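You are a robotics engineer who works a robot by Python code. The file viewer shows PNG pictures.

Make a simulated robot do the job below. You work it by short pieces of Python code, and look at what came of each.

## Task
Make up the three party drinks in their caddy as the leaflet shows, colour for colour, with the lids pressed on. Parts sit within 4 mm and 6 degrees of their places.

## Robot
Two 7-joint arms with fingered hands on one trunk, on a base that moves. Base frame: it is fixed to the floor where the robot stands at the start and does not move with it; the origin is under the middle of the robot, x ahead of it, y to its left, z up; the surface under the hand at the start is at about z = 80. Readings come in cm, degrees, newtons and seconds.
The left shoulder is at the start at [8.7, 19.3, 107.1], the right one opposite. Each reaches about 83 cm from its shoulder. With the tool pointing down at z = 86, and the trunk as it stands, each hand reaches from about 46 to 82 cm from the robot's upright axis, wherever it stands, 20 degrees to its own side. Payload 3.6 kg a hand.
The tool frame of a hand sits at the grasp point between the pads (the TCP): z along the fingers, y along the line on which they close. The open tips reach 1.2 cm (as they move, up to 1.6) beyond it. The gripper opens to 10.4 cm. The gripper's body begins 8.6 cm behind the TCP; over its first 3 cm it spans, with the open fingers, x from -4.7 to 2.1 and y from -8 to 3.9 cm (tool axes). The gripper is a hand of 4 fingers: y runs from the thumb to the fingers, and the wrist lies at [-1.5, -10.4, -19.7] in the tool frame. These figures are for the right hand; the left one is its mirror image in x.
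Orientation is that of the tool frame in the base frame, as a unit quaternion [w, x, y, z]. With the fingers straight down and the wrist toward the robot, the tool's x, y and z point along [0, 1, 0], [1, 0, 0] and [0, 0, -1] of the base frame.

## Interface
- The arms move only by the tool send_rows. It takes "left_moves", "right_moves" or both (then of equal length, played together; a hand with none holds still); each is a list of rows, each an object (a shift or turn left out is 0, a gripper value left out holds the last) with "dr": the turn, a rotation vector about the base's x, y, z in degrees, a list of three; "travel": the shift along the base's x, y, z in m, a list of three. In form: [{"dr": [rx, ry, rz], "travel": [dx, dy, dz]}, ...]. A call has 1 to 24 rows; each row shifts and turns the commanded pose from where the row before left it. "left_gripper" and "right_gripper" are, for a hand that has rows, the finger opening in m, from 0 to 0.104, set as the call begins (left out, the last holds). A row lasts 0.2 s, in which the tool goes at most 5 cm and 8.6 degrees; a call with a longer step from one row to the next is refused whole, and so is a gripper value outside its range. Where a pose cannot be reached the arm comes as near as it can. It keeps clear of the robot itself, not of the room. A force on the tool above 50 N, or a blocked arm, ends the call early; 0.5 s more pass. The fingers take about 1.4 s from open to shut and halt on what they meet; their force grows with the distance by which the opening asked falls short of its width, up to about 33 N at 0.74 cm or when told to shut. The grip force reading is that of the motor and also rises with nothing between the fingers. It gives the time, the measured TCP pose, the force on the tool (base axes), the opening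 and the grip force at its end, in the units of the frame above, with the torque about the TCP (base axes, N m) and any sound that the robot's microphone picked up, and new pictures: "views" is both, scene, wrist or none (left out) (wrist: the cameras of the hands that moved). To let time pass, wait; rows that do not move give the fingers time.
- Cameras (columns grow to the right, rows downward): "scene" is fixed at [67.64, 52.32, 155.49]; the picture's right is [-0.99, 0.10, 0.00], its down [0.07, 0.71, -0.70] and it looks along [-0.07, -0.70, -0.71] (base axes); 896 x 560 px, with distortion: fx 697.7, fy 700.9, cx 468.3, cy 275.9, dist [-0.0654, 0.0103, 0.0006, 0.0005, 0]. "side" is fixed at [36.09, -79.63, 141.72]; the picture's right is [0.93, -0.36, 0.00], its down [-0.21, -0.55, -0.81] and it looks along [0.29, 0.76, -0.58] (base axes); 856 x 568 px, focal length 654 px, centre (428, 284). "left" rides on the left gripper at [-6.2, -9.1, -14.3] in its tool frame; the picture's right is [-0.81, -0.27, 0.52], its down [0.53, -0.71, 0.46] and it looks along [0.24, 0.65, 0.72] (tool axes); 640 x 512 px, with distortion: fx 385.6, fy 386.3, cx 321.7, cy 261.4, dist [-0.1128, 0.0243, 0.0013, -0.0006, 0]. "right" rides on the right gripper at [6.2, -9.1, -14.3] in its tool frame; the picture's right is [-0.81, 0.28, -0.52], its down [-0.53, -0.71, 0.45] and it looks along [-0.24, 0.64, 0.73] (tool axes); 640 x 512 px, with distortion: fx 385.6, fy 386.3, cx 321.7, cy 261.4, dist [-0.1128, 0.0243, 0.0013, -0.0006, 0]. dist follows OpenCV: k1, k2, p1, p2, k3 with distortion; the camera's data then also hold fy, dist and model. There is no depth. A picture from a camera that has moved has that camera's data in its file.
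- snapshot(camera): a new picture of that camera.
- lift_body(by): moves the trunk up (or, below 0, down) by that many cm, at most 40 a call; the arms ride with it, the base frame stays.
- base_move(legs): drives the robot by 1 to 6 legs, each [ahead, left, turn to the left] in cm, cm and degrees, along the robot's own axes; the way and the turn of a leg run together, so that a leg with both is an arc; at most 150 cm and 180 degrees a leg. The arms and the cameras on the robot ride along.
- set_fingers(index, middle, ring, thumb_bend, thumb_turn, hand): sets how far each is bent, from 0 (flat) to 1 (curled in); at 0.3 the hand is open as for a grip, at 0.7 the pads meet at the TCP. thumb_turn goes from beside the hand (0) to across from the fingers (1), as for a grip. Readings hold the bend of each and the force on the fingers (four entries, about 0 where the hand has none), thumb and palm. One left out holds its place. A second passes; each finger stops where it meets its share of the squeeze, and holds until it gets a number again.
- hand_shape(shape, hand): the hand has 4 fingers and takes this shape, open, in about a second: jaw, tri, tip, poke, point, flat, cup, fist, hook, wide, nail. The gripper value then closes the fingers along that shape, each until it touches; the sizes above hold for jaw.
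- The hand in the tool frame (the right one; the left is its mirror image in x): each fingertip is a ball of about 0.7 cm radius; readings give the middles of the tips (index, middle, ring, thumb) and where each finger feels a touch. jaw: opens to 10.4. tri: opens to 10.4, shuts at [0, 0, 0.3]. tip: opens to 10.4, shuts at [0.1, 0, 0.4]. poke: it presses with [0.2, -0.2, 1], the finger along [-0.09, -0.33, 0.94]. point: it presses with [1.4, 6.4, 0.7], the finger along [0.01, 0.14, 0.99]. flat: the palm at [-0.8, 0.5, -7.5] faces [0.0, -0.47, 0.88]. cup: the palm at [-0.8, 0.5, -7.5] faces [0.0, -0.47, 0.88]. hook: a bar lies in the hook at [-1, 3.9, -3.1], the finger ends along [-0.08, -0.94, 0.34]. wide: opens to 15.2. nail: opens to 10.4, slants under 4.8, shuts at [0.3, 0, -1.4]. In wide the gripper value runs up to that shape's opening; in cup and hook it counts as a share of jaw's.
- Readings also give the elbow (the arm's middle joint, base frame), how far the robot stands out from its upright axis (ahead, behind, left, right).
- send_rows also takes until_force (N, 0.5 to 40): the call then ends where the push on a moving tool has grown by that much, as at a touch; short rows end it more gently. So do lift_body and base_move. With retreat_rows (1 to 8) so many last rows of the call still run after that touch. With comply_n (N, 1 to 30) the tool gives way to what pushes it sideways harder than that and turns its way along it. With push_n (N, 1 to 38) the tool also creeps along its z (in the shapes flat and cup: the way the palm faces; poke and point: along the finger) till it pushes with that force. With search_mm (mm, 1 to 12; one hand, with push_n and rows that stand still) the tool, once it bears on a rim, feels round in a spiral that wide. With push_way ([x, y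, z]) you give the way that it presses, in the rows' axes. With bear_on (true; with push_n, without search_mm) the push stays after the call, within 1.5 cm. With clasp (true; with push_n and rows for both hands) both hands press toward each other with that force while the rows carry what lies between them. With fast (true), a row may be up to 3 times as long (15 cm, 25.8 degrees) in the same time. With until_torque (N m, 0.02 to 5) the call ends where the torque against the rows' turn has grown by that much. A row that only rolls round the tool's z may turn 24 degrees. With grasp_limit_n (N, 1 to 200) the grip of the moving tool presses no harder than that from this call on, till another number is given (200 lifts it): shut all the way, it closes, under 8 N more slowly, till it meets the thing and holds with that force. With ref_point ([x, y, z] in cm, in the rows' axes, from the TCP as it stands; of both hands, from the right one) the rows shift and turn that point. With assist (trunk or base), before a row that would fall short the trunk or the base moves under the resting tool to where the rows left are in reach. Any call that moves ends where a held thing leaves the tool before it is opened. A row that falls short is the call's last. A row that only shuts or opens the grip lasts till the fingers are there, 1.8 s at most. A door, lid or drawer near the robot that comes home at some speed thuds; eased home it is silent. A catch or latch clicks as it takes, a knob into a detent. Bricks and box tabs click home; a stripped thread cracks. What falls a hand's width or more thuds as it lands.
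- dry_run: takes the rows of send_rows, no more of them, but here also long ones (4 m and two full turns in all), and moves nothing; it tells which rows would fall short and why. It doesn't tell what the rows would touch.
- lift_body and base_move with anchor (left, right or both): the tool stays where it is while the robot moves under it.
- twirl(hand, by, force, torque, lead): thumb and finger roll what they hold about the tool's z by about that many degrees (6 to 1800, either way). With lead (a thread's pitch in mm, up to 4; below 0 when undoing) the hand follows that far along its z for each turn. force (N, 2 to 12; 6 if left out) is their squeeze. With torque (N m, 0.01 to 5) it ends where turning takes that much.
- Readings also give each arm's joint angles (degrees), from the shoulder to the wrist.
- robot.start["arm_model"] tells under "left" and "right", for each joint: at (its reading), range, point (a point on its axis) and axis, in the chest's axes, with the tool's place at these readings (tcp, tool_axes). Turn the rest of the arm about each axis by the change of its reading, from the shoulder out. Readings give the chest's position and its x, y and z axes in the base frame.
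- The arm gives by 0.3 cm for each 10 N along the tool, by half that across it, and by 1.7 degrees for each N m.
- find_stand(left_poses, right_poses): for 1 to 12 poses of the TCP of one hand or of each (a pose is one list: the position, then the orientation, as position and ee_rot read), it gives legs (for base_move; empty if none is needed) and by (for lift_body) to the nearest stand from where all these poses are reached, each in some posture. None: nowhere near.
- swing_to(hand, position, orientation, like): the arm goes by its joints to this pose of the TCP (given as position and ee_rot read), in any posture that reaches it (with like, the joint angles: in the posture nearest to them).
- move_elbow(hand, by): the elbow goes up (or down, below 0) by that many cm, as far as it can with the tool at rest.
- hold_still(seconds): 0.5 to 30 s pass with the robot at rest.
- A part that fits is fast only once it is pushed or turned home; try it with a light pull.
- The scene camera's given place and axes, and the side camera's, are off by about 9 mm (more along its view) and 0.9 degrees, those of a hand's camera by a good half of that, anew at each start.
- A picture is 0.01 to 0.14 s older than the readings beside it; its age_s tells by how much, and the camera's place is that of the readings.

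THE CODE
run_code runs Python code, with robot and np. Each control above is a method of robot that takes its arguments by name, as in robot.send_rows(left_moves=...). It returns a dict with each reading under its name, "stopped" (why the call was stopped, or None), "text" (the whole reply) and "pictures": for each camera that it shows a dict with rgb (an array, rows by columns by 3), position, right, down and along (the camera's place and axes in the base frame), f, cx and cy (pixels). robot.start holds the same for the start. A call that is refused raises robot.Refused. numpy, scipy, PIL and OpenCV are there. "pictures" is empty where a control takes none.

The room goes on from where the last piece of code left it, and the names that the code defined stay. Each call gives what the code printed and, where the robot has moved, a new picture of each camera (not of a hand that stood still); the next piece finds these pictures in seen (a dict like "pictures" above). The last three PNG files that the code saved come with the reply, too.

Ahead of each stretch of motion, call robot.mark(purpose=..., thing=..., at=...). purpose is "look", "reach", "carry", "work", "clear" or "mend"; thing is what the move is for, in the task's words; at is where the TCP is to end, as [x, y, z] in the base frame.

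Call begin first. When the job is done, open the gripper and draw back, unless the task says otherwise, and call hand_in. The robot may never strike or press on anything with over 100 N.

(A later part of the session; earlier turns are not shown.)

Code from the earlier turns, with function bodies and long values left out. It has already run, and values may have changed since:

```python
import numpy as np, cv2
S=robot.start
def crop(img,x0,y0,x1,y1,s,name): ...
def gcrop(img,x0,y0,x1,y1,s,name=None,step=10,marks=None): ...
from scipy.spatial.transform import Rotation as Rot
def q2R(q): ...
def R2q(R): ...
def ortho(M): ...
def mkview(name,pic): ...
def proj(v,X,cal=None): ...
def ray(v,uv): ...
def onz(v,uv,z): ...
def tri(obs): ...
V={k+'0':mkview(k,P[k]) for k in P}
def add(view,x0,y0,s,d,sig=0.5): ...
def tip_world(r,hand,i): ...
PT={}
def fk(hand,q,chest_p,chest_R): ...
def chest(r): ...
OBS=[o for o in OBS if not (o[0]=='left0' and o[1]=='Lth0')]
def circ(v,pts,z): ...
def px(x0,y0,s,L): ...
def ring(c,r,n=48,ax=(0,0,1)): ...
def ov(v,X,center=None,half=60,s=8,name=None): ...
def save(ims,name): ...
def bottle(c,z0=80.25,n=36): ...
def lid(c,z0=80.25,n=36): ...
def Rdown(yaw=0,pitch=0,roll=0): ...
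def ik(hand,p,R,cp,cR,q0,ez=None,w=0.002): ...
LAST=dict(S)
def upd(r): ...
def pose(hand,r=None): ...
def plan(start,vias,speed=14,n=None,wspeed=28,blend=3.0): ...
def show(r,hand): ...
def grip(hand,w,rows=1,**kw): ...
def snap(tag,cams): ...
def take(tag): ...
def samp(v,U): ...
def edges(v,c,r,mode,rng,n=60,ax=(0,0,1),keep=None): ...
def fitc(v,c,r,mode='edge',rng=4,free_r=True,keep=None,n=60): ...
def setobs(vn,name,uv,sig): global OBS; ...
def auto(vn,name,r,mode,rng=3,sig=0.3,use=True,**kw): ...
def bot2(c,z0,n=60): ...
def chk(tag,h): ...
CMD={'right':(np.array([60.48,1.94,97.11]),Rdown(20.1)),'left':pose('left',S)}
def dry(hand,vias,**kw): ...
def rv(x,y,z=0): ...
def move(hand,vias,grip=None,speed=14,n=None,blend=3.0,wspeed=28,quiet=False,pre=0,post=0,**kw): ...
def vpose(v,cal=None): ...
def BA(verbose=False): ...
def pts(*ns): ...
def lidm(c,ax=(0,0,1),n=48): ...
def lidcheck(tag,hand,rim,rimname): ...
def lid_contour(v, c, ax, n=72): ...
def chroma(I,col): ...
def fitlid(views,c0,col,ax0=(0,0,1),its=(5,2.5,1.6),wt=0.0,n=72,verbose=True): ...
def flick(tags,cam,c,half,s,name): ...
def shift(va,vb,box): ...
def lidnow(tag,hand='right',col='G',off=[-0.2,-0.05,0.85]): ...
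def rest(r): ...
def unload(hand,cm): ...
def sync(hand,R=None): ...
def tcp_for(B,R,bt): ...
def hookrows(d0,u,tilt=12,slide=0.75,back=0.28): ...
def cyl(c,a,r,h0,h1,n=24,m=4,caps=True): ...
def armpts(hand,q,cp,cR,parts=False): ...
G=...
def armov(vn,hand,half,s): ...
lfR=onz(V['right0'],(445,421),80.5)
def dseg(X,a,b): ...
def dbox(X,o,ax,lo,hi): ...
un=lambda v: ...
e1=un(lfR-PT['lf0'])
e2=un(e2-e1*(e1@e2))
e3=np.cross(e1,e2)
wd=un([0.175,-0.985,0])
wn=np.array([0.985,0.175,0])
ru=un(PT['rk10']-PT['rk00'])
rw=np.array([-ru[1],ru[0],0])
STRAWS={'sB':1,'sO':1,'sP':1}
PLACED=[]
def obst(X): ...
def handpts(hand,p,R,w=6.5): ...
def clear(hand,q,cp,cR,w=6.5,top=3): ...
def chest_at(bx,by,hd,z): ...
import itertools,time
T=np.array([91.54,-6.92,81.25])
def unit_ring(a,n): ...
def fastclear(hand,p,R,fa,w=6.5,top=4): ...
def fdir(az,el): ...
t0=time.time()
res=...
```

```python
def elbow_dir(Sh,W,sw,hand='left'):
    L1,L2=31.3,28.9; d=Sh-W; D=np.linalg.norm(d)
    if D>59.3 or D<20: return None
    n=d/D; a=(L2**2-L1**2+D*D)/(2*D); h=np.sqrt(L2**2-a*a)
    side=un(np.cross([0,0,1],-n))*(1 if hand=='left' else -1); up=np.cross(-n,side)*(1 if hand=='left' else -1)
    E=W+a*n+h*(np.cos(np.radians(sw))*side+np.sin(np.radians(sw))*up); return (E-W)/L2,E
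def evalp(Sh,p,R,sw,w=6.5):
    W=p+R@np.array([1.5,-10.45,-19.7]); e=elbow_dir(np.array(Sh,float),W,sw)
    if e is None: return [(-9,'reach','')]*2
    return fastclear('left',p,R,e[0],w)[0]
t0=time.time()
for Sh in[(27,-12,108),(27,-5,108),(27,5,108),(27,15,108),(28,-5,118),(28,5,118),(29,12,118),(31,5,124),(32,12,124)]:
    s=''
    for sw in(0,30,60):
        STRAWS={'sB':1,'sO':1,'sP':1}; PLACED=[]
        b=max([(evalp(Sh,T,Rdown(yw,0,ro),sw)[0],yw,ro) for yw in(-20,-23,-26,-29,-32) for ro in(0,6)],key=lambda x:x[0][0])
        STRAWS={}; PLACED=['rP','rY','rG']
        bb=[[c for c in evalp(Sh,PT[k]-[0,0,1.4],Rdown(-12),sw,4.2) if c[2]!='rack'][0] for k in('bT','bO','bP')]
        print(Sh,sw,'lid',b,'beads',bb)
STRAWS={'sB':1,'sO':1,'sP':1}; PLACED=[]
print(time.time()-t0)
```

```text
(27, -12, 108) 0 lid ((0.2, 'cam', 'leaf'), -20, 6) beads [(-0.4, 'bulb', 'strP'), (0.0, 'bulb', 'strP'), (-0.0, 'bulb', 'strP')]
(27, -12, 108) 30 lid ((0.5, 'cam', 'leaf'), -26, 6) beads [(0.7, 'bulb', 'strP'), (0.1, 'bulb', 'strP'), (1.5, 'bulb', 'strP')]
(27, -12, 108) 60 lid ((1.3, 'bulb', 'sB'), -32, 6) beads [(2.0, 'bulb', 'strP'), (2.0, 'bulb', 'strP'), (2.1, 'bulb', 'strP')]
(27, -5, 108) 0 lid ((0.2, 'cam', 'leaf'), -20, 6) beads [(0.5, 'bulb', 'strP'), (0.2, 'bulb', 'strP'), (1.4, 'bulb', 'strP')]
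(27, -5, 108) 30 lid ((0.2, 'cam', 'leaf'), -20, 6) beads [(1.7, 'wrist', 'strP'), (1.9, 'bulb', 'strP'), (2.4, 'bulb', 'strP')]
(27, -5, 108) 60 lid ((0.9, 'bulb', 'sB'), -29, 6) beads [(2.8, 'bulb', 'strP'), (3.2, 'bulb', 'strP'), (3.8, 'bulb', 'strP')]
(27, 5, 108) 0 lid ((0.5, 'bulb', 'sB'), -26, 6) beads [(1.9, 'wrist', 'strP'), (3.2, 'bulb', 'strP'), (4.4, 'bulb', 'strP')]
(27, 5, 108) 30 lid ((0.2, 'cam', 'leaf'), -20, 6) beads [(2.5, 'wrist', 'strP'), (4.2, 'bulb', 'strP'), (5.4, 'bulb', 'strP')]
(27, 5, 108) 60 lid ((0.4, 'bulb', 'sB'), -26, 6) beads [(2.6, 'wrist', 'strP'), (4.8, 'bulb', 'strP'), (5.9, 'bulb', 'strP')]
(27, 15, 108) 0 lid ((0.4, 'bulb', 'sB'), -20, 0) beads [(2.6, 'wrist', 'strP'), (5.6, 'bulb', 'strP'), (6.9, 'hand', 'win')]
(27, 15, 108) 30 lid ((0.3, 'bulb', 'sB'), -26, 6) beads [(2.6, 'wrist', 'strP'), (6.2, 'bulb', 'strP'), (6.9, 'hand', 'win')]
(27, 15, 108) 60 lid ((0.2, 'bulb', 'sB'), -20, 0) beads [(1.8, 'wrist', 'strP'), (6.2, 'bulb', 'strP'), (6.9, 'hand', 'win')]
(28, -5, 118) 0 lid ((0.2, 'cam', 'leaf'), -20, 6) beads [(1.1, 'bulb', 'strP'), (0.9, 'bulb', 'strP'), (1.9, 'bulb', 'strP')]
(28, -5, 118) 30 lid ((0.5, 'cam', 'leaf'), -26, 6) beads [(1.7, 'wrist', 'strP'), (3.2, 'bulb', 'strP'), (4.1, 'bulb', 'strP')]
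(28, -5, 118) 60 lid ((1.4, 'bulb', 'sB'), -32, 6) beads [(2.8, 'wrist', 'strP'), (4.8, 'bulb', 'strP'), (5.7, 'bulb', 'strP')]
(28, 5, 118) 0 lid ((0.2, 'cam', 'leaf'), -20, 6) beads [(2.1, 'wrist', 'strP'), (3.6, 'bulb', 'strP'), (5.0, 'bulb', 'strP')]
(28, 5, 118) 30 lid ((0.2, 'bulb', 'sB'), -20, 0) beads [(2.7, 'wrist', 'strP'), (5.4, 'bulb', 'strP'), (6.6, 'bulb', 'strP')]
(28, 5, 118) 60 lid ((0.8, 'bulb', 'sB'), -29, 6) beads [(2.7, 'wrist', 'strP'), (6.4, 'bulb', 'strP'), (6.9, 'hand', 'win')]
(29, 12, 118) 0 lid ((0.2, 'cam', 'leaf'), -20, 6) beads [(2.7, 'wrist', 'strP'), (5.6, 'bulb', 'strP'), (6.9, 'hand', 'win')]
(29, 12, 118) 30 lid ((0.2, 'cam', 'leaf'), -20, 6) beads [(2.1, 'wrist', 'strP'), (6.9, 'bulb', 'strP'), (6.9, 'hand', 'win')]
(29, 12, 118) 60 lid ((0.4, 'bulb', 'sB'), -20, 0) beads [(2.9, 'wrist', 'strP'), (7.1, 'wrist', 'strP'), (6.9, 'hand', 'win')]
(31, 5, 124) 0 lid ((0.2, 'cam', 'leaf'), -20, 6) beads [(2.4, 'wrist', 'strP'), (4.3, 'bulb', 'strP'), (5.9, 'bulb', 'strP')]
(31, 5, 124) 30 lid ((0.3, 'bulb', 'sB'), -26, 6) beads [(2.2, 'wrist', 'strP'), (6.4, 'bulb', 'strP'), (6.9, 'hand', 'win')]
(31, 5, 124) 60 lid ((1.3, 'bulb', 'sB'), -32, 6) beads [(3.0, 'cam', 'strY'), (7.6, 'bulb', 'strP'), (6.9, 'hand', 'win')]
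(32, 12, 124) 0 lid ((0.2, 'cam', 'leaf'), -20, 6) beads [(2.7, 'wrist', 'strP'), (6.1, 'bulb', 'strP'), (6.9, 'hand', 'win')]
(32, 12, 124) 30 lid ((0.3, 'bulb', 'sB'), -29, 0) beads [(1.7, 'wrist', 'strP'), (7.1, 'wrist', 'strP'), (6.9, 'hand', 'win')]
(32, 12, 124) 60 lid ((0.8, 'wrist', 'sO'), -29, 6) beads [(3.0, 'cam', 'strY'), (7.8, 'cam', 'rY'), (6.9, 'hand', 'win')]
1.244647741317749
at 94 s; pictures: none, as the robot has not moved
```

```python
for Sh in[(27,-14,108),(28,-20,108),(28,-14,117),(29,-20,117),(31,-26,117)]:
    for sw in(-15,10,35,60):
        b=max([(evalp(Sh,T,Rdown(yw,0,ro),sw)[:3],yw,ro) for yw in range(-20,-38,-2) for ro in(0,3,6)],key=lambda x:x[0][0][0])
        print(Sh,sw,b)
for z in (81.3,):
    print(robot.find_stand(left_poses=[[91.5,-6.9,z]+R2q(Rdown(-30,0,5)).tolist(),[91.5,-6.9,104]+R2q(Rdown(-30,0,5)).tolist()])['text'])
# swivel the controller has used so far (right arm)
for t in('1','3','5','10','12','23','25'):
    r=V['scene'+t]['read']; cp,cR=chest(r); p,R,J,A=fk('right',r['right_joint angles'],cp,cR); n=un(J[1]-J[5]); h=(J[3]-J[5])-n*((J[3]-J[5])@n)
    side=-un(np.cross([0,0,1],-n)); up=-np.cross(-n,side); print(t,round(np.linalg.norm(J[1]-J[5])),round(np.degrees(np.arctan2(h@up,h@side))))
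```

```text
(27, -14, 108) -15 ([(0.4, 'bulb', 'sB'), (0.4, 'cam', 'leaf'), (2.8, 'wrist', 'sO')], -20, 3)
(27, -14, 108) 10 ([(0.4, 'bulb', 'sB'), (0.4, 'cam', 'leaf'), (2.8, 'wrist', 'sO')], -20, 3)
(27, -14, 108) 35 ([(1.0, 'cam', 'leaf'), (1.1, 'bulb', 'sB'), (2.9, 'wrist', 'sO')], -28, 6)
(27, -14, 108) 60 ([(1.5, 'cam', 'leaf'), (1.5, 'wrist', 'sO'), (1.8, 'wrist', 'sB')], -30, 6)
(28, -20, 108) -15 ([(1.0, 'cam', 'leaf'), (1.1, 'bulb', 'sB'), (2.8, 'wrist', 'sO')], -28, 6)
(28, -20, 108) 10 ([(1.0, 'cam', 'leaf'), (1.2, 'bulb', 'sB'), (2.6, 'wrist', 'sO')], -28, 6)
(28, -20, 108) 35 ([(1.5, 'cam', 'leaf'), (1.6, 'bulb', 'sB'), (1.7, 'wrist', 'sO')], -30, 6)
(28, -20, 108) 60 ([(1.0, 'cam', 'leaf'), (1.2, 'wrist', 'sO'), (2.1, 'wrist', 'sB')], -28, 6)
(28, -14, 117) -15 ([(0.6, 'bulb', 'sB'), (1.0, 'cam', 'leaf'), (2.9, 'wrist', 'sO')], -28, 6)
(28, -14, 117) 10 ([(1.0, 'bulb', 'sB'), (1.0, 'cam', 'leaf'), (3.0, 'wrist', 'sO')], -28, 6)
(28, -14, 117) 35 ([(1.3, 'bulb', 'sB'), (1.5, 'cam', 'leaf'), (2.0, 'wrist', 'sO')], -30, 6)
(28, -14, 117) 60 ([(1.0, 'cam', 'leaf'), (1.3, 'wrist', 'sO'), (2.1, 'wrist', 'sB')], -28, 6)
(29, -20, 117) -15 ([(1.5, 'bulb', 'sB'), (1.5, 'cam', 'leaf'), (1.8, 'wrist', 'sO')], -30, 6)
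(29, -20, 117) 10 ([(1.5, 'cam', 'leaf'), (1.6, 'wrist', 'sO'), (1.7, 'bulb', 'sB')], -30, 6)
(29, -20, 117) 35 ([(1.0, 'cam', 'leaf'), (1.4, 'wrist', 'sO'), (2.1, 'wrist', 'sB')], -28, 6)
(29, -20, 117) 60 ([(1.0, 'cam', 'leaf'), (1.0, 'wrist', 'sO'), (2.2, 'wrist', 'sB')], -28, 6)
(31, -26, 117) -15 ([(1.1, 'wrist', 'sO'), (1.5, 'cam', 'leaf'), (1.9, 'wrist', 'sB')], -30, 6)
(31, -26, 117) 10 ([(1.0, 'cam', 'leaf'), (1.3, 'wrist', 'sO'), (2.1, 'wrist', 'sB')], -28, 6)
(31, -26, 117) 35 ([(1.0, 'cam', 'leaf'), (1.0, 'wrist', 'sO'), (2.2, 'wrist', 'sB')], -28, 6)
(31, -26, 117) 60 ([(1.0, 'cam', 'leaf'), (1.0, 'wrist', 'sO'), (2.2, 'wrist', 'sB')], -28, 6)
legs: [[30.0, -22.5, 0.0]]
by: 0.0
1 45 -21
3 49 -18
5 28 -18
10 39 -14
12 45 -20
23 31 3
25 54 -17
at 94 s; pictures: scene, side
```

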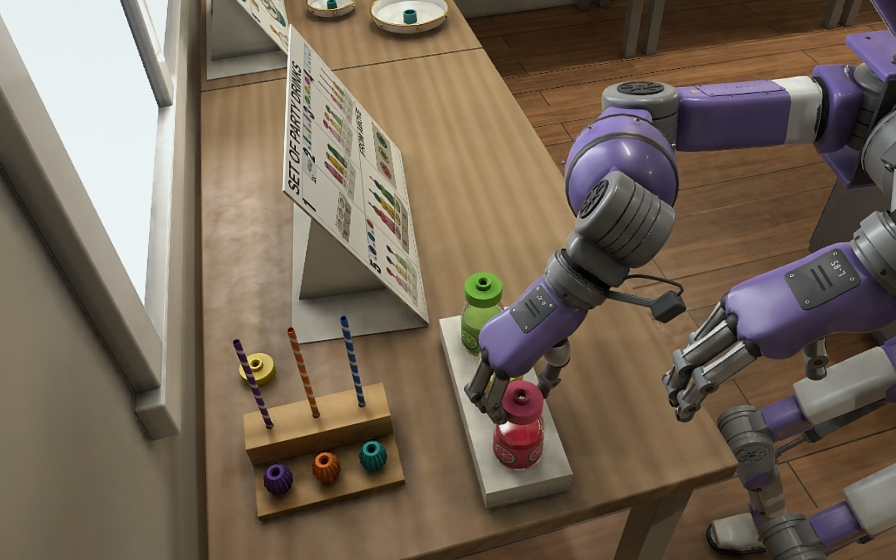

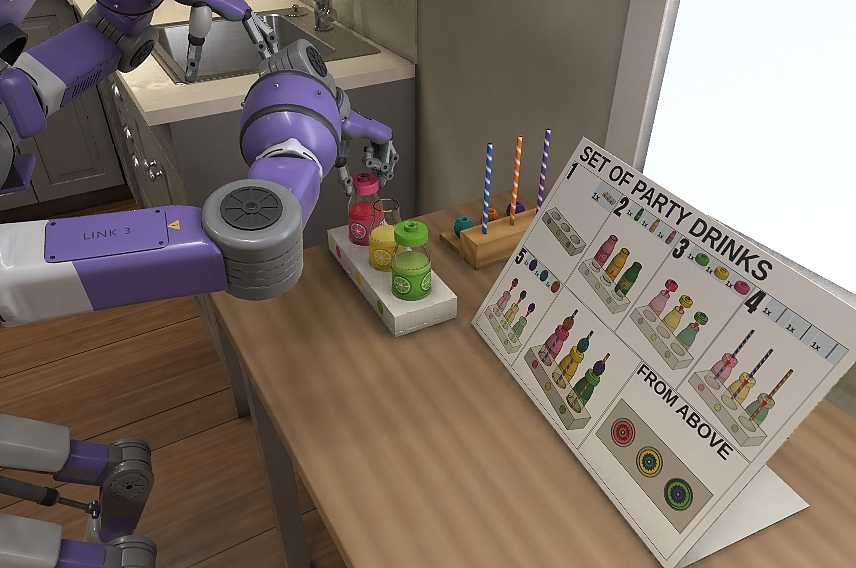

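```python
robot.mark(purpose='clear',thing='pink lid',at=[38,-34,92])
r=unload('right',1.5)
r=grip('right',6.6)
sync('right'); p=CMD['right'][0]
vias=[((p[0],p[1],100),Rdown(20)),((50,-8,100),Rdown(10)),((38,-34,92),Rdown(-20))]
dry('right',vias)
r=move('right',vias,speed=18,blend=3.5)
```

```text
t=95.2 stop=None right p=[59.31 10.34 93.76] ypr=[19.79 -0.07 -0.09] F=[1.7, -1.9, 4.4] T=[0.01, -0.08, -0.03] w=3.41 gf=27.1 ff=[14.1, 13.2, 0.1, 0.0, 26.4, 0.1]
   tips [[0.83, 2.57, 0.38], [-0.87, 2.33, 0.23], [-2.49, -0.32, -6.58], [0.03, -2.66, 0.21]] q [120.7, 7.9, -73.3, 84.2, -125.3, 83.4, -127.3] elbow [40.03, -20.76, 105.92] chest [7.02, 0.02, 108.09] base [0.22, -0.05, -0.2]
   extra {'right_touch': [[0.78, 2.26, 0.4], [-0.85, 1.99, 0.31], None, [-0.04, -2.29, 0.29]], "right joints allow a turn about the tool's z of": [60.0, -30.0]}
t=97.1 stop=None right p=[59.3  10.34 93.77] ypr=[19.79 -0.07 -0.09] F=[-0.2, -0.1, 0.2] T=[0.0, -0.04, -0.01] w=6.79 gf=0.0 ff=[0.0, 0.1, 0.0, 0.0, 0.0, 0.0]
   tips [[0.93, 4.07, 0.42], [-0.88, 4.02, 0.44], [-2.49, -0.74, -5.6], [-0.02, -4.01, 0.28]] q [120.7, 8.0, -73.4, 84.3, -125.3, 83.4, -127.2] elbow [39.79, -20.96, 105.9] chest [7.04, 0.04, 108.09] base [0.22, -0.05, -0.2]
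   extra {'left_mean force': [0.12, -0.09, 0.06], 'right_mean force': [0.24, -0.28, 0.59], "right joints allow a turn about the tool's z of": [60.0, -30.0]}
right hand would fall short: row 19, 21 (row 19: joint 4 at its end (1 is at the shoulder); short by 1.1 cm and 1.0 degrees; the last pose is in reach with the trunk moved by -10.0 cm; with assist the robot looks for a place from which the rows are in reach)
right fingertips at the last pose, as now bent (base frame): [[42.0, -34.5, 91.3], [41.4, -36.2, 91.3], [36.4, -36.2, 97.4], [34.0, -32.6, 91.5]]
t=100.7 stop=None right p=[ 40.73 -29.07  93.37] ypr=[-13.65   0.5    0.1 ] F=[0.3, -1.0, 0.5] T=[0.0, 0.02, -0.02] w=6.79 gf=0.1 ff=[0.1, 0.0, 0.0, 0.1, 0.0, 0.0]
   tips [[0.93, 4.07, 0.42], [-0.89, 4.02, 0.45], [-2.49, -0.74, -5.6], [-0.02, -4.01, 0.28]] q [107.5, 87.9, -56.0, 143.9, -110.6, 87.2, -111.5] elbow [12.78, -50.5, 107.17] chest [7.05, -0.09, 107.91] base [0.22, -0.05, -0.2]
   extra {'right hand out of reach, approached as far as the arm can': 'row 16 (row 16: joint 4 at its end (1 is at the shoulder); short by 3.2 cm and 3.0 degrees)', "right joints allow a turn about the tool's z of": [0.0, -40.0]}
   cmd [ 38. -34.  92.]
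at 101 s; pictures: scene, right, side
```

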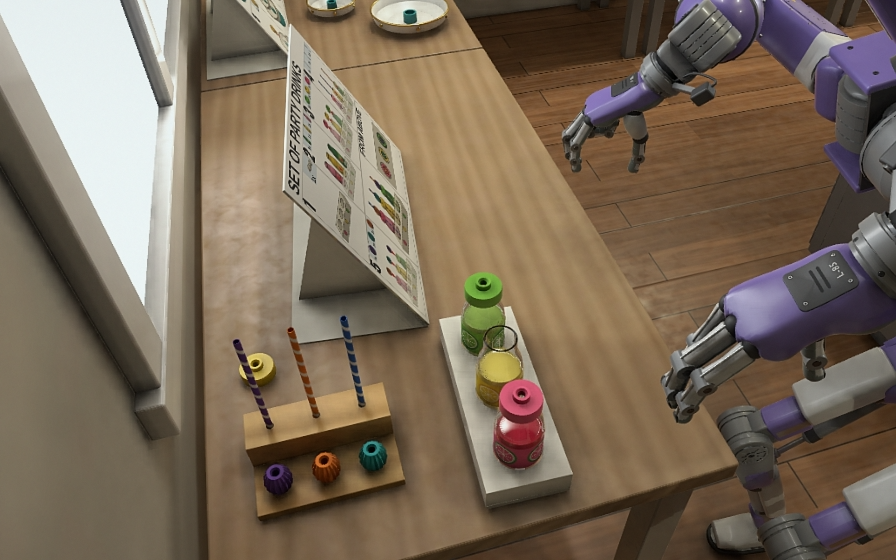

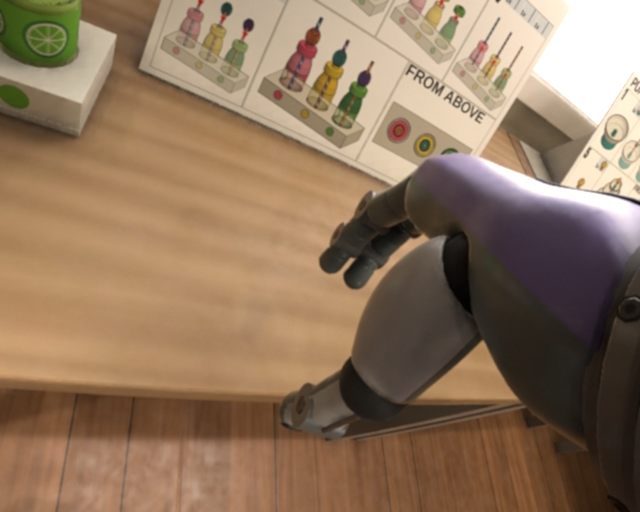

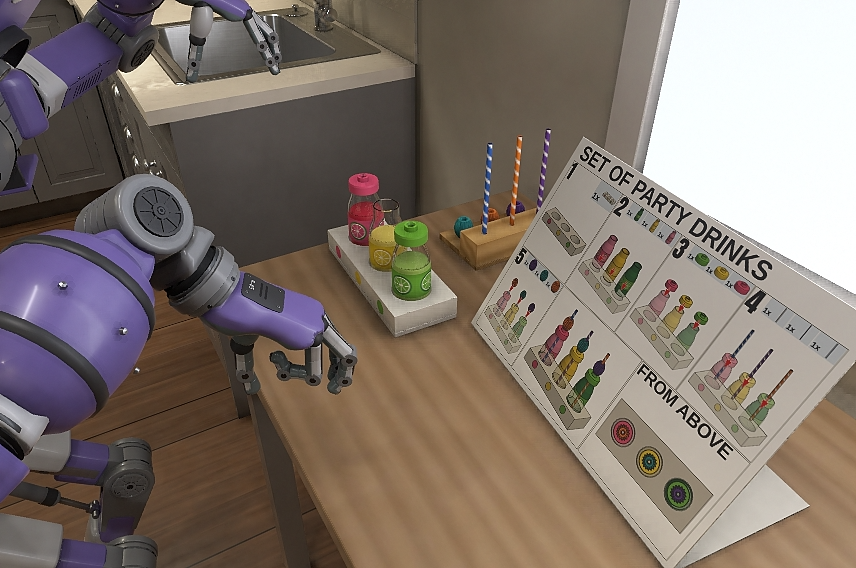

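```python
take('27'); sync('right')
robot.mark(purpose='reach',thing='yellow lid',at=[91.5,-6.9,81.3])
r=upd(robot.lift_body(by=9)); show(r,'left'); print(r['chest axes'],r['right_position'],r['stands out'])
cp,cR=chest(r); sh=cp+cR@np.array([2,19.26,0]); print('shoulder',sh)
```

```text
t=102.6 stop=None left p=[ 43.45  20.87 118.44] ypr=[0.   0.   0.16] F=[0.9, 0.6, -1.2] T=[-0.02, 0.02, 0.01] w=10.35 gf=0.0 ff=[0.0, 0.0, 0.0, 0.0, 0.0, 0.0]
   tips [[-0.61, 5.75, 0.27], [1.1, 5.9, 0.4], [2.71, 5.97, 0.0], [0.01, -5.89, 0.26]] q [122.7, 53.6, -43.2, 121.8, 82.4, -115.6, 58.4] elbow [27.17, 43.15, 118.76] chest [5.58, 0.08, 116.3] base [0.22, -0.05, -0.2]
[[0.8725, 0.0, -0.4886], [0.0, 1.0, 0.0], [0.4886, 0.0, 0.8725]] [40.48, -28.83, 102.38] [51.0, 26.2, 50.9, 56.9]
shoulder [  7.33  19.34 115.32]
at 103 s; pictures: scene, right, left, side
```

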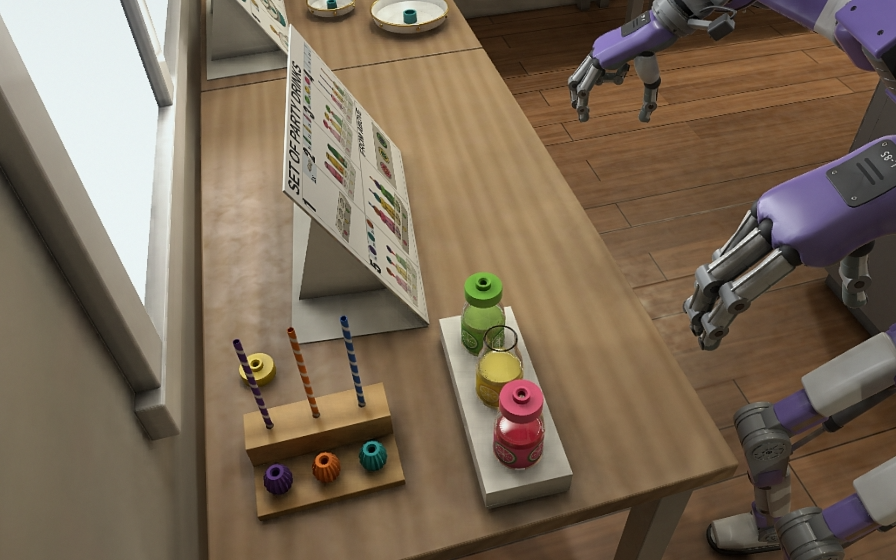

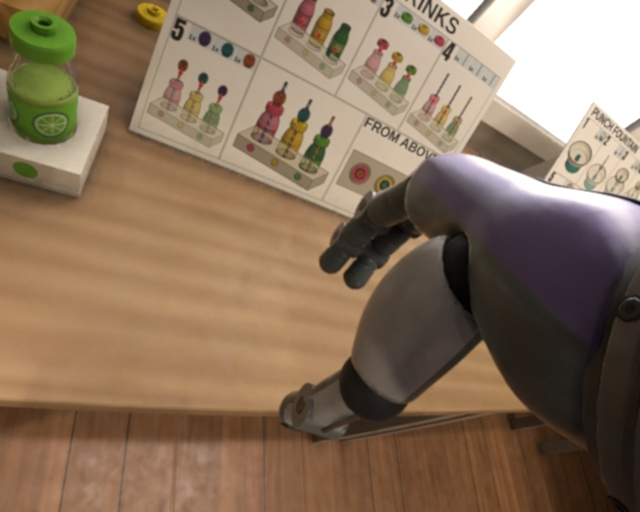

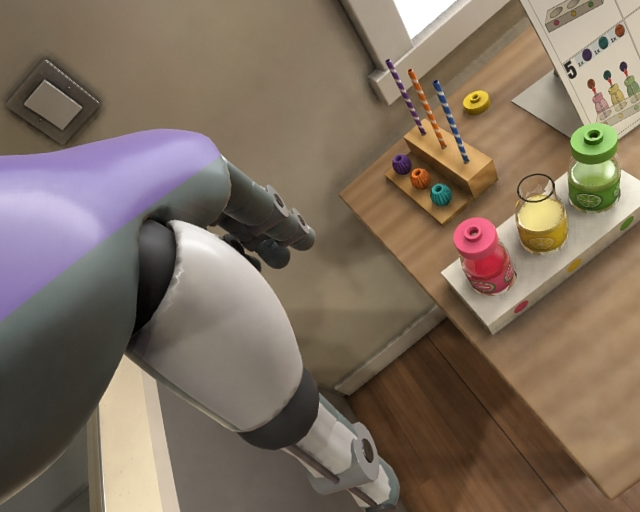

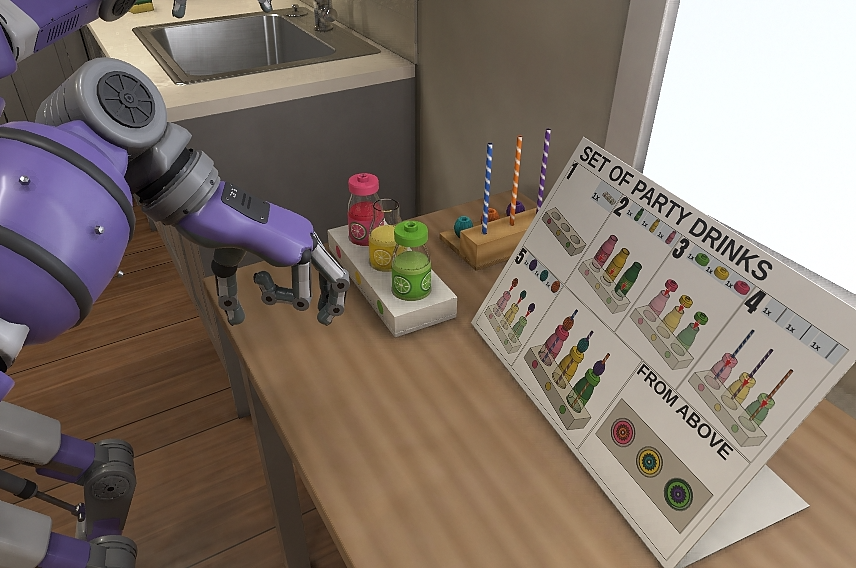

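```python
take('28')
r=upd(robot.base_move(legs=[[23.5,-33.3,-20]])); show(r,'left'); print(r['right_position'])
cp,cR=chest(r); sh=cp+cR@np.array([2,19.26,0]); print('shoulder',sh)
r=upd(robot.hand_shape(shape='tri',hand='left')); show(r,'left')
```

```text
t=106.0 stop=None left p=[ 65.01 -31.18 118.37] ypr=[-19.7    0.03   0.16] F=[1.0, -0.1, 0.1] T=[0.03, -0.02, 0.01] w=10.35 gf=0.0 ff=[0.0, 0.1, 0.0, 0.0, 0.0, 0.0]
   tips [[-0.61, 5.75, 0.27], [1.1, 5.9, 0.4], [2.71, 5.97, 0.0], [0.01, -5.89, 0.26]] q [122.7, 53.5, -43.2, 121.7, 82.3, -115.6, 58.3] elbow [57.47, -4.79, 118.7] chest [22.49, -38.2, 116.34] base [17.11, -35.94, -19.5]
[45.44, -77.19, 102.42]
shoulder [ 30.61 -20.65 115.38]
t=106.8 stop=None left p=[ 64.94 -31.11 118.26] ypr=[-19.54   0.     0.  ] F=[1.0, 0.6, 0.2] T=[-0.03, -0.01, 0.0] w=10.22 gf=0.1 ff=[0.1, 0.1, 0.0, 0.0, 0.1, 0.0]
   tips [[-0.78, 5.83, 0.35], [0.92, 5.89, 0.4], [2.69, -0.69, -5.16], [-0.04, -5.95, 0.19]] q [122.7, 53.6, -43.2, 121.7, 82.3, -115.6, 58.3] elbow [57.35, -4.99, 118.5] chest [22.36, -38.05, 116.45] base [17.1, -35.91, -19.5]
at 107 s; pictures: scene, right, left, side
```

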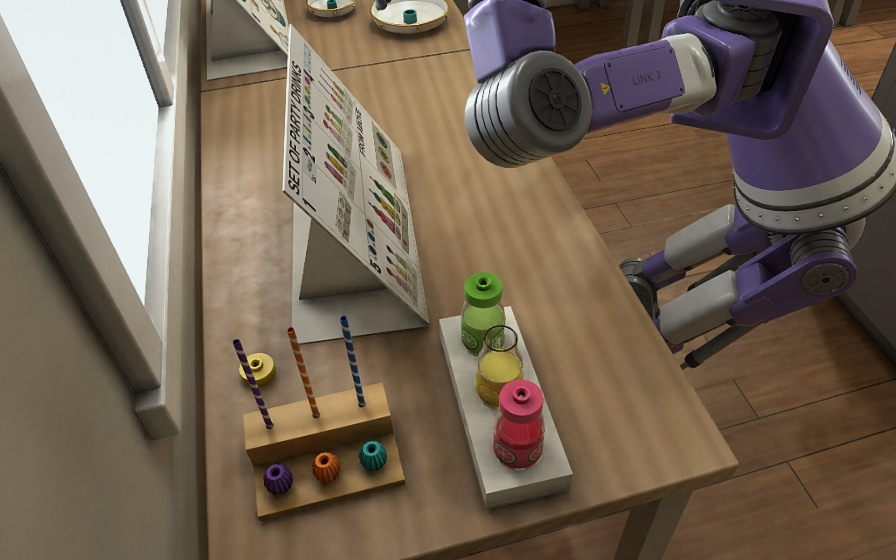

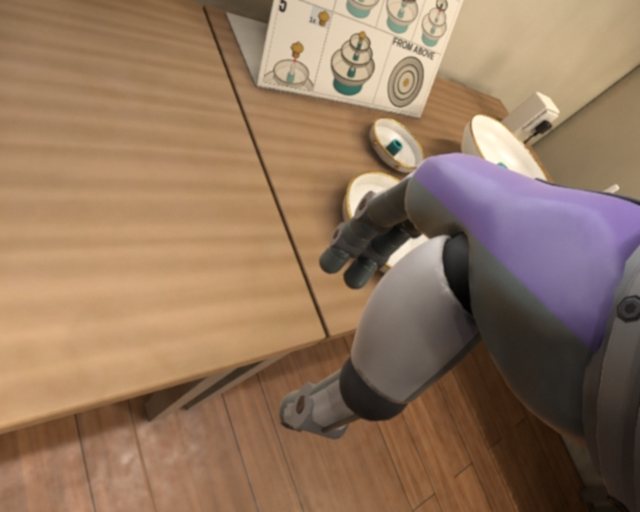

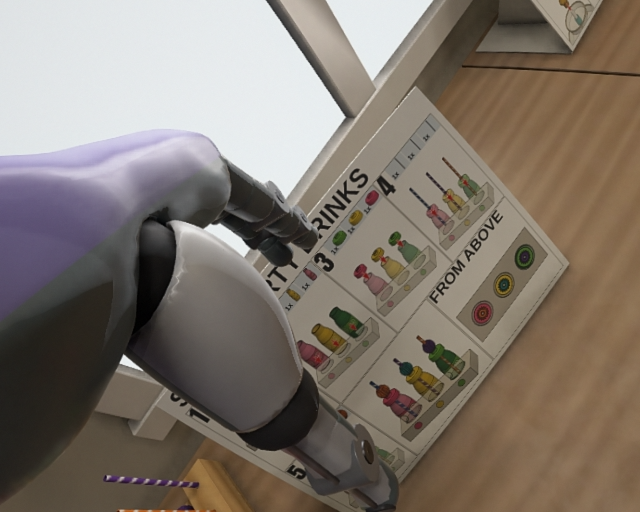

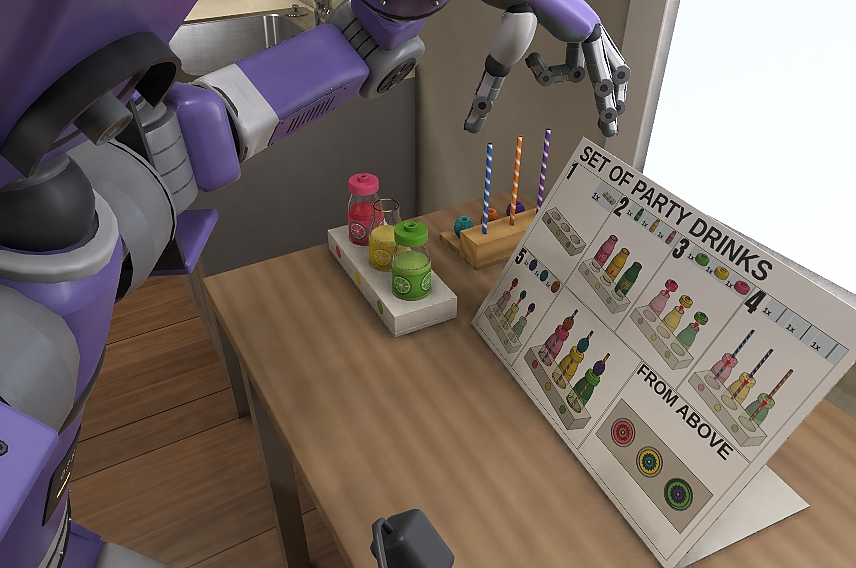

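```python
take('29'); sync('left'); sync('right')
tips=[tip_world(LAST,'left',i) for i in range(4)]
save([ov(V['side29'],tips,center=(545,90),half=90,s=5),ov(V['left29'],[PT['lf0'],PT['lfT'],lfR,PT['rk00'],PT['rk10'],PT['sPt'],PT['sPb'],PT['si_b']],center=(170,430),half=80,s=5)],'a.png')
def simpath(hand,vias,sw=-15,w=6.5,start=None,skip=(),**kw):
    rows,Pp,RR=plan(start or CMD[hand],vias,**kw); cp,cR=chest(LAST); sg=1 if hand=='left' else -1; Sh=cp+cR@np.array([2,19.26*sg,0]); out=[]
    for p,R in zip(Pp,RR):
        W=p+R@np.array([1.5*sg,-10.45,-19.7]); e=elbow_dir(Sh,W,sw,hand)
        out.append((p.round(1).tolist(),round(np.linalg.norm(Sh-W),1),[c for c in fastclear(hand,p,R,e[0],w,6)[0] if c[2] not in skip][:3] if e is not None else 'REACH'))
    return out
Rl=Rdown(-30,0,6)
vias=[((78,-7,113),Rdown(-27,0,2)),((91.2,-6.3,105),Rl),((91.5,-6.6,97),Rl)]
for o in simpath('left',vias+[((91.55,-6.9,81.35),Rl)]): print(o)
dry('left',vias+[((91.55,-6.9,81.35),Rl)])
```

```text
([64.9, -31.1, 118.3], np.float64(34.2), [(18.0, 'hand', 'leaf'), (27.7, 'bulb', 'rG'), (28.7, 'bulb', 'rY')])
([65.2, -30.7, 118.2], np.float64(34.2), [(17.7, 'hand', 'leaf'), (27.7, 'bulb', 'rG'), (28.5, 'bulb', 'rY')])
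([65.8, -29.4, 117.9], np.float64(34.4), [(17.0, 'hand', 'leaf'), (27.6, 'bulb', 'rG'), (28.2, 'bulb', 'rY')])
([66.9, -27.5, 117.5], np.float64(34.8), [(15.8, 'hand', 'leaf'), (27.6, 'bulb', 'rY'), (27.7, 'bulb', 'rG')])
([68.2, -25.0, 116.9], np.float64(35.5), [(14.3, 'hand', 'leaf'), (26.4, 'hand', 'rG'), (27.2, 'bulb', 'rY')])
([69.7, -22.2, 116.3], np.float64(36.6), [(12.7, 'hand', 'leaf'), (24.5, 'hand', 'rG'), (26.8, 'hand', 'win')])
([71.3, -19.4, 115.7], np.float64(37.9), [(11.0, 'hand', 'leaf'), (22.9, 'hand', 'rG'), (24.9, 'hand', 'win')])
([72.9, -16.5, 115.1], np.float64(39.6), [(9.4, 'hand', 'leaf'), (21.6, 'hand', 'rG'), (22.8, 'hand', 'sB')])
([74.4, -13.6, 114.4], np.float64(41.4), [(7.9, 'hand', 'leaf'), (19.8, 'hand', 'sB'), (20.8, 'hand', 'rG')])
([76.0, -10.8, 113.8], np.float64(43.4), [(6.6, 'hand', 'leaf'), (17.0, 'hand', 'sB'), (18.9, 'hand', 'win')])
([77.6, -8.2, 113.1], np.float64(45.6), [(5.6, 'hand', 'leaf'), (14.4, 'hand', 'sB'), (16.5, 'hand', 'sO')])
([80.0, -6.9, 111.8], np.float64(47.5), [(4.2, 'hand', 'leaf'), (12.3, 'hand', 'sB'), (14.1, 'hand', 'sO')])
([82.8, -6.7, 110.1], np.float64(49.3), [(3.6, 'hand', 'leaf'), (11.0, 'hand', 'sB'), (11.6, 'hand', 'win')])
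([85.6, -6.6, 108.4], np.float64(51.3), [(4.8, 'hand', 'leaf'), (8.9, 'hand', 'win'), (10.1, 'hand', 'sO')])
([88.5, -6.4, 106.7], np.float64(53.4), [(6.1, 'hand', 'leaf'), (6.1, 'hand', 'win'), (8.3, 'hand', 'wall')])
([90.6, -6.4, 104.6], np.float64(54.9), [(4.0, 'hand', 'win'), (6.2, 'hand', 'wall'), (6.3, 'hand', 'leaf')])
([91.3, -6.4, 101.6], np.float64(55.2), [(3.3, 'hand', 'win'), (5.5, 'hand', 'wall'), (6.1, 'hand', 'leaf')])
([91.4, -6.5, 98.3], np.float64(55.0), [(3.2, 'hand', 'win'), (5.4, 'hand', 'wall'), (5.6, 'hand', 'leaf')])
([91.5, -6.6, 94.9], np.float64(54.9), [(3.2, 'hand', 'win'), (4.4, 'hand', 'leaf'), (5.4, 'hand', 'wall')])
([91.5, -6.7, 91.6], np.float64(55.1), [(3.1, 'cam', 'leaf'), (3.2, 'hand', 'win'), (5.4, 'hand', 'wall')])
([91.5, -6.8, 88.4], np.float64(55.4), [(1.8, 'cam', 'leaf'), (3.2, 'hand', 'win'), (4.0, 'bulb', 'sB')])
([91.5, -6.8, 85.5], np.float64(55.8), [(1.4, 'cam', 'leaf'), (2.4, 'bulb', 'sB'), (2.7, 'wrist', 'sO')])
([91.5, -6.9, 83.3], np.float64(56.3), [(1.3, 'bulb', 'sB'), (1.4, 'cam', 'leaf'), (2.8, 'wrist', 'sO')])
([91.5, -6.9, 81.8], np.float64(56.6), [(1.0, 'bulb', 'sB'), (1.5, 'cam', 'leaf'), (2.9, 'wrist', 'sO')])
([91.6, -6.9, 81.4], np.float64(56.7), [(0.9, 'bulb', 'sB'), (1.5, 'cam', 'leaf'), (2.4, 'wrist', 'sO')])
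every row is in reach
left fingertips at the last pose, as now bent (base frame): [[96.2, -10.5, 81.0], [97.2, -9.1, 81.1], [92.0, -4.8, 86.9], [86.4, -3.9, 81.2]]
at 107 s; pictures: scene, side, a.png
```

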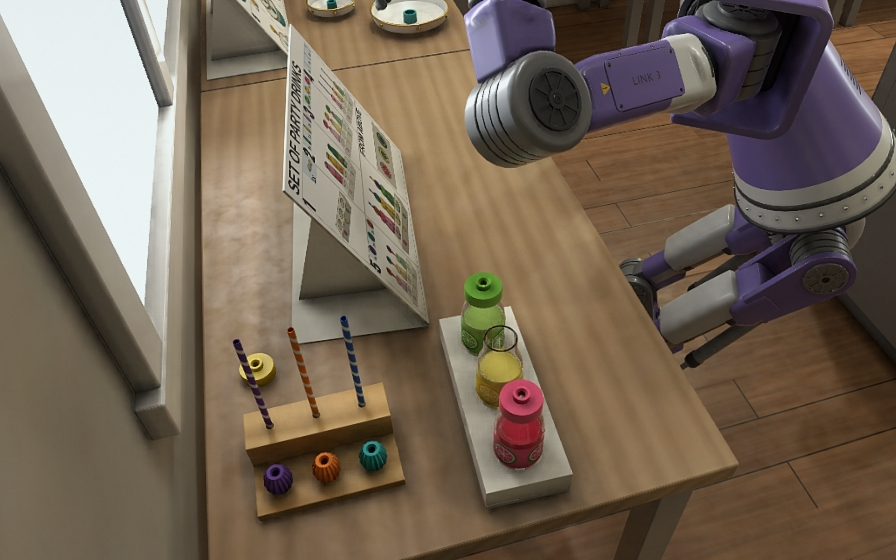

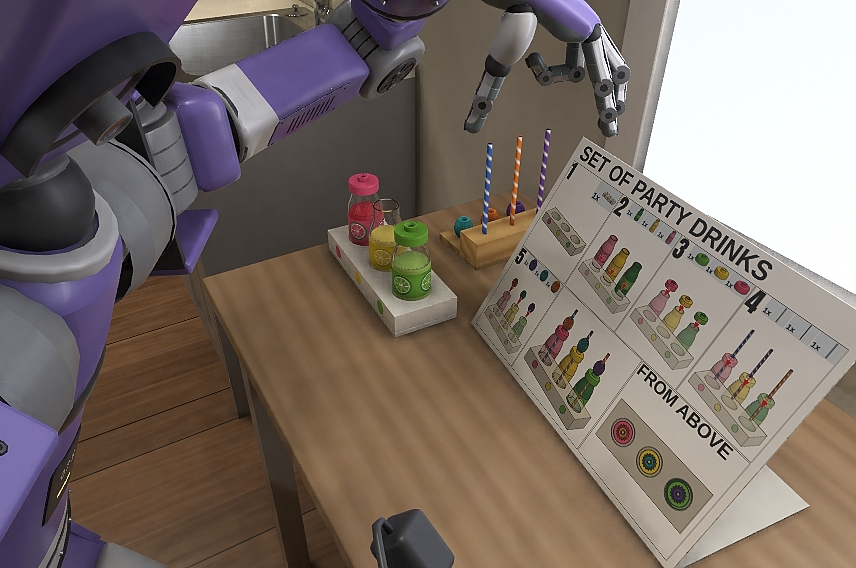

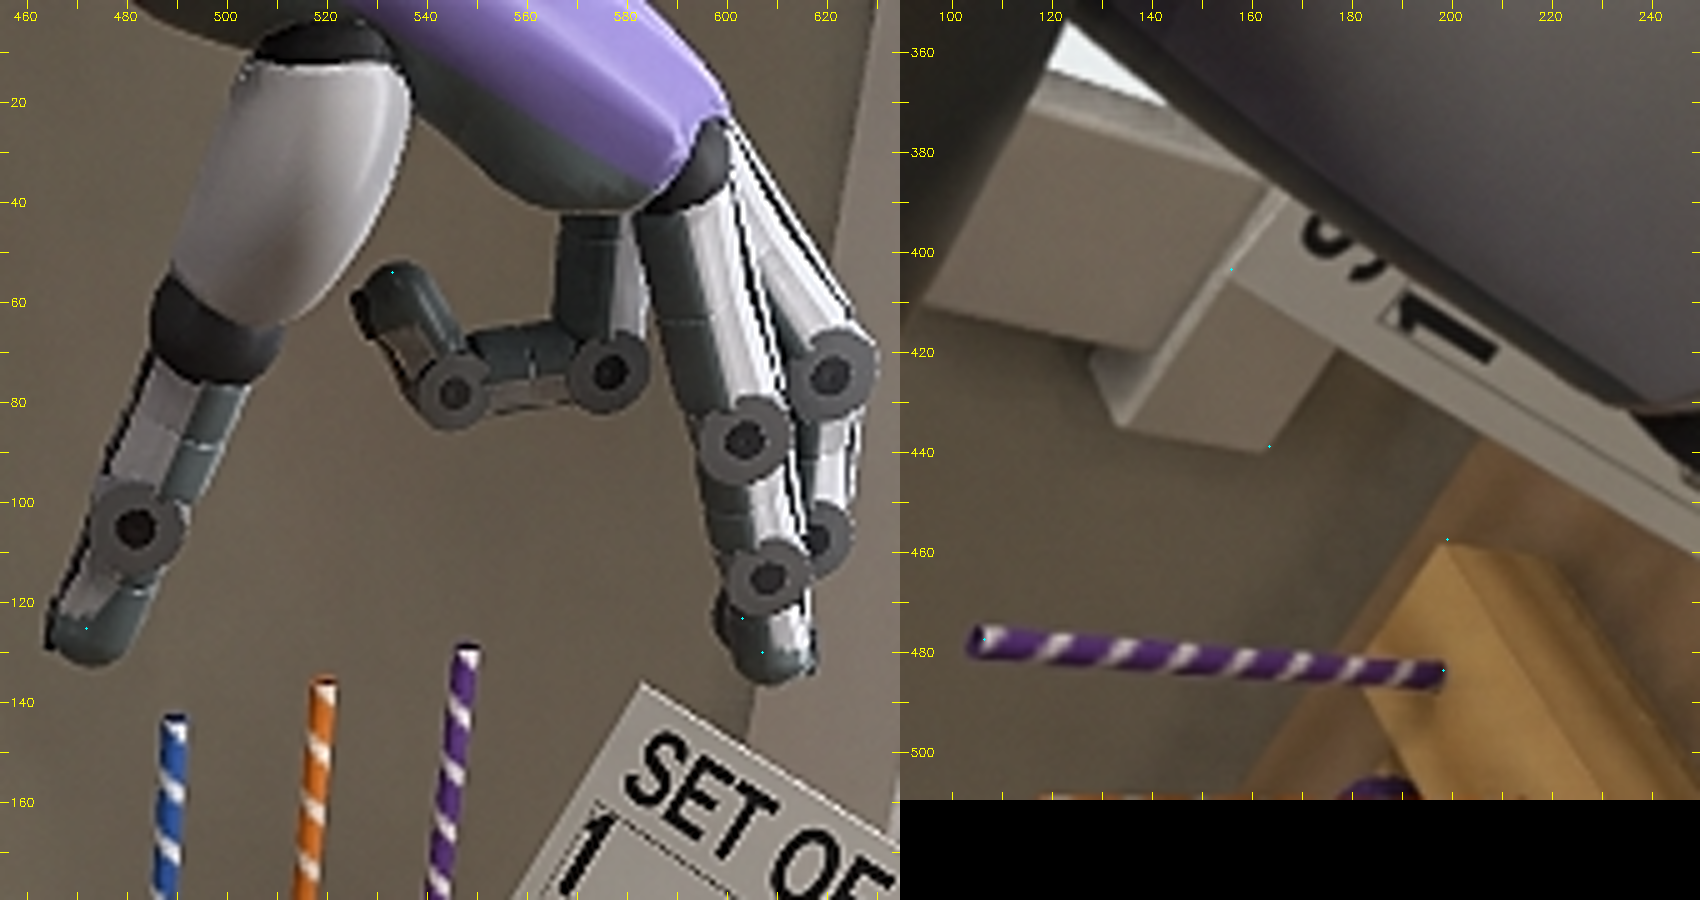

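```python
def okdry(hand,vias,**kw):
    rows,_,_=plan(CMD[hand],vias,**kw); t=robot.dry_run(**{hand+'_moves':rows})['text']; ok=t.startswith('every row')
    if not ok: print(t)
    return ok
r=move('left',[((78,-7,113),Rdown(-27,0,2)),((91.2,-6.3,105),Rl),((91.5,-6.6,93),Rl)],grip=6.4,speed=14,post=1)
```

```text
t=111.8 stop=None left p=[91.47 -6.79 93.1 ] ypr=[-30.03   0.2    6.07] F=[0.0, 0.6, -0.8] T=[0.03, 0.01, -0.03] w=6.45 gf=0.1 ff=[0.1, 0.0, 0.0, 0.0, 0.0, 0.0]
   tips [[-0.85, 3.9, 0.37], [0.91, 3.95, 0.38], [2.48, -0.68, -5.48], [-0.04, -4.02, 0.37]] q [94.4, 64.9, -53.9, 59.4, 82.7, -59.6, -23.9] elbow [53.29, 0.18, 110.53] chest [22.28, -38.09, 116.42] base [17.1, -35.91, -19.5]
   extra {"left joints allow a turn about the tool's z of": [30.0, -120.0]}
   cmd [91.5 -6.6 93. ]
at 112 s; pictures: scene, left, side
```

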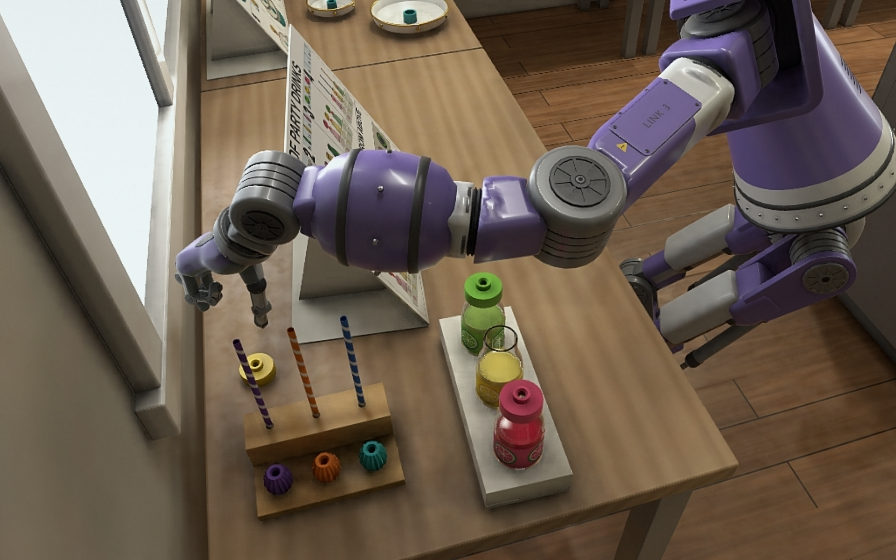

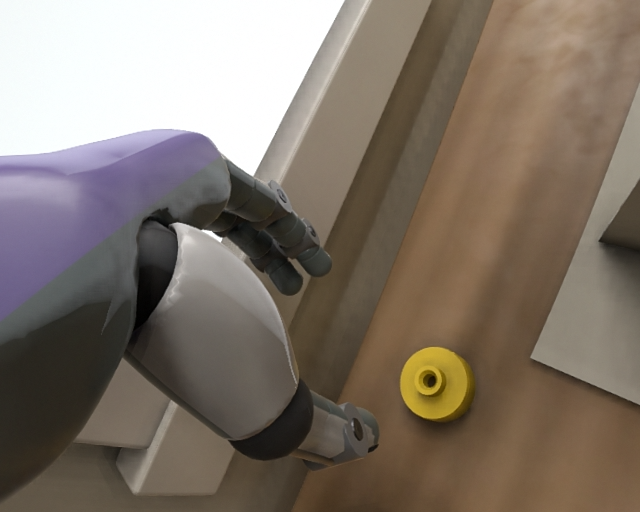

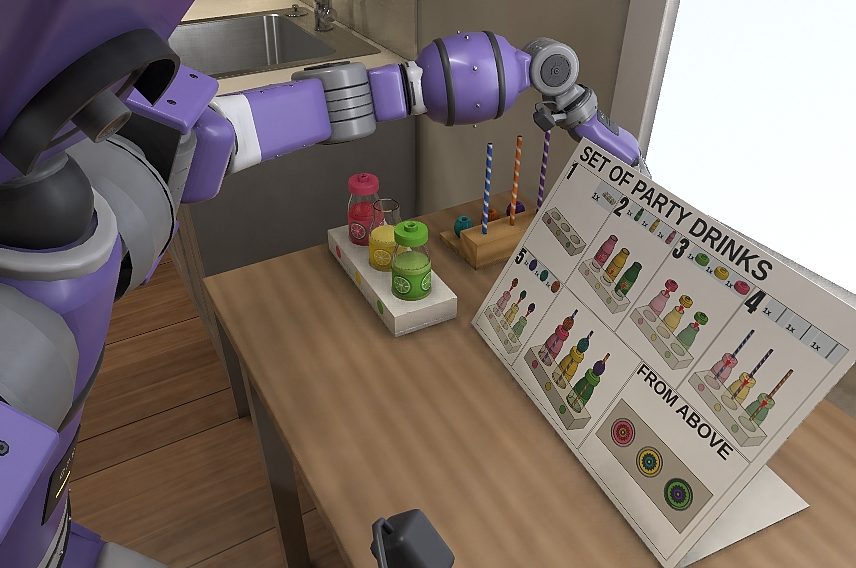

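```python
take('30')
cp,cR=chest(LAST); q=np.array(LAST['left_joint angles']); p,R,J,A=fk('left',q,cp,cR); print(p,J[3],J[5])
def swivel(J,hand='left'):
    n=un(J[1]-J[5]); h=(J[3]-J[5])-n*((J[3]-J[5])@n); sg=1 if hand=='left' else -1
    side=sg*un(np.cross([0,0,1],-n)); up=sg*np.cross(-n,side); return np.degrees(np.arctan2(h@up,h@side))
print('swivel',swivel(J))
v=V['left30']; C,rr,uv,n,m=fitc(v,PT['lidY'],0.61,'up',5); print(C,rr,uv,n,m,PT['lidY'])
D=armpts('left',q,cp,cR,True); dp=pose('left')[0]-p
save([ov(V['side30'],np.vstack([D['cam'],D['wrist'],D['bulb']])+dp,center=(520,90),half=85,s=5),ov(v,lidm(C),half=53,s=8)],'a.png')
for sw in(-20,-10,10,25):
    for yw,ro in((-30,6),(-28,4),(-28,6)):
        print(sw,yw,ro,evalp(J[1],np.array([91.55,-6.9,81.35]),Rdown(yw,0,ro),sw)[:3])
```

```text
[91.49 -6.74 93.07] [ 53.37   0.2  110.57] [ 82.15  -2.03 112.85]
swivel -16.62136241426053
[91.57 -7.03 82.08] 0.5017254764373796 [429.18 378.56] 51 0.38444778097870924 [91.54 -6.92 82.08]
-20 -30 6 [(0.9, 'bulb', 'sB'), (1.5, 'cam', 'leaf'), (2.4, 'wrist', 'sO')]
-20 -28 4 [(0.7, 'bulb', 'sB'), (1.5, 'cam', 'leaf'), (2.2, 'wrist', 'sO')]
-20 -28 6 [(1.0, 'cam', 'leaf'), (1.1, 'bulb', 'sB'), (2.7, 'wrist', 'sO')]
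-10 -30 6 [(0.9, 'bulb', 'sB'), (1.5, 'cam', 'leaf'), (2.4, 'wrist', 'sO')]
-10 -28 4 [(0.7, 'bulb', 'sB'), (1.5, 'cam', 'leaf'), (2.2, 'wrist', 'sO')]
-10 -28 6 [(1.0, 'cam', 'leaf'), (1.1, 'bulb', 'sB'), (2.8, 'wrist', 'sO')]
10 -30 6 [(1.2, 'bulb', 'sB'), (1.5, 'cam', 'leaf'), (2.2, 'wrist', 'sO')]
10 -28 4 [(1.0, 'bulb', 'sB'), (1.5, 'cam', 'leaf'), (2.0, 'wrist', 'sO')]
10 -28 6 [(1.0, 'cam', 'leaf'), (1.4, 'bulb', 'sB'), (2.6, 'wrist', 'sO')]
25 -30 6 [(1.5, 'bulb', 'sB'), (1.5, 'cam', 'leaf'), (1.8, 'wrist', 'sO')]
25 -28 4 [(1.4, 'bulb', 'sB'), (1.5, 'cam', 'leaf'), (1.7, 'wrist', 'sO')]
25 -28 6 [(1.0, 'cam', 'leaf'), (1.8, 'bulb', 'sB'), (2.2, 'wrist', 'sO')]
at 112 s; pictures: a.png
```

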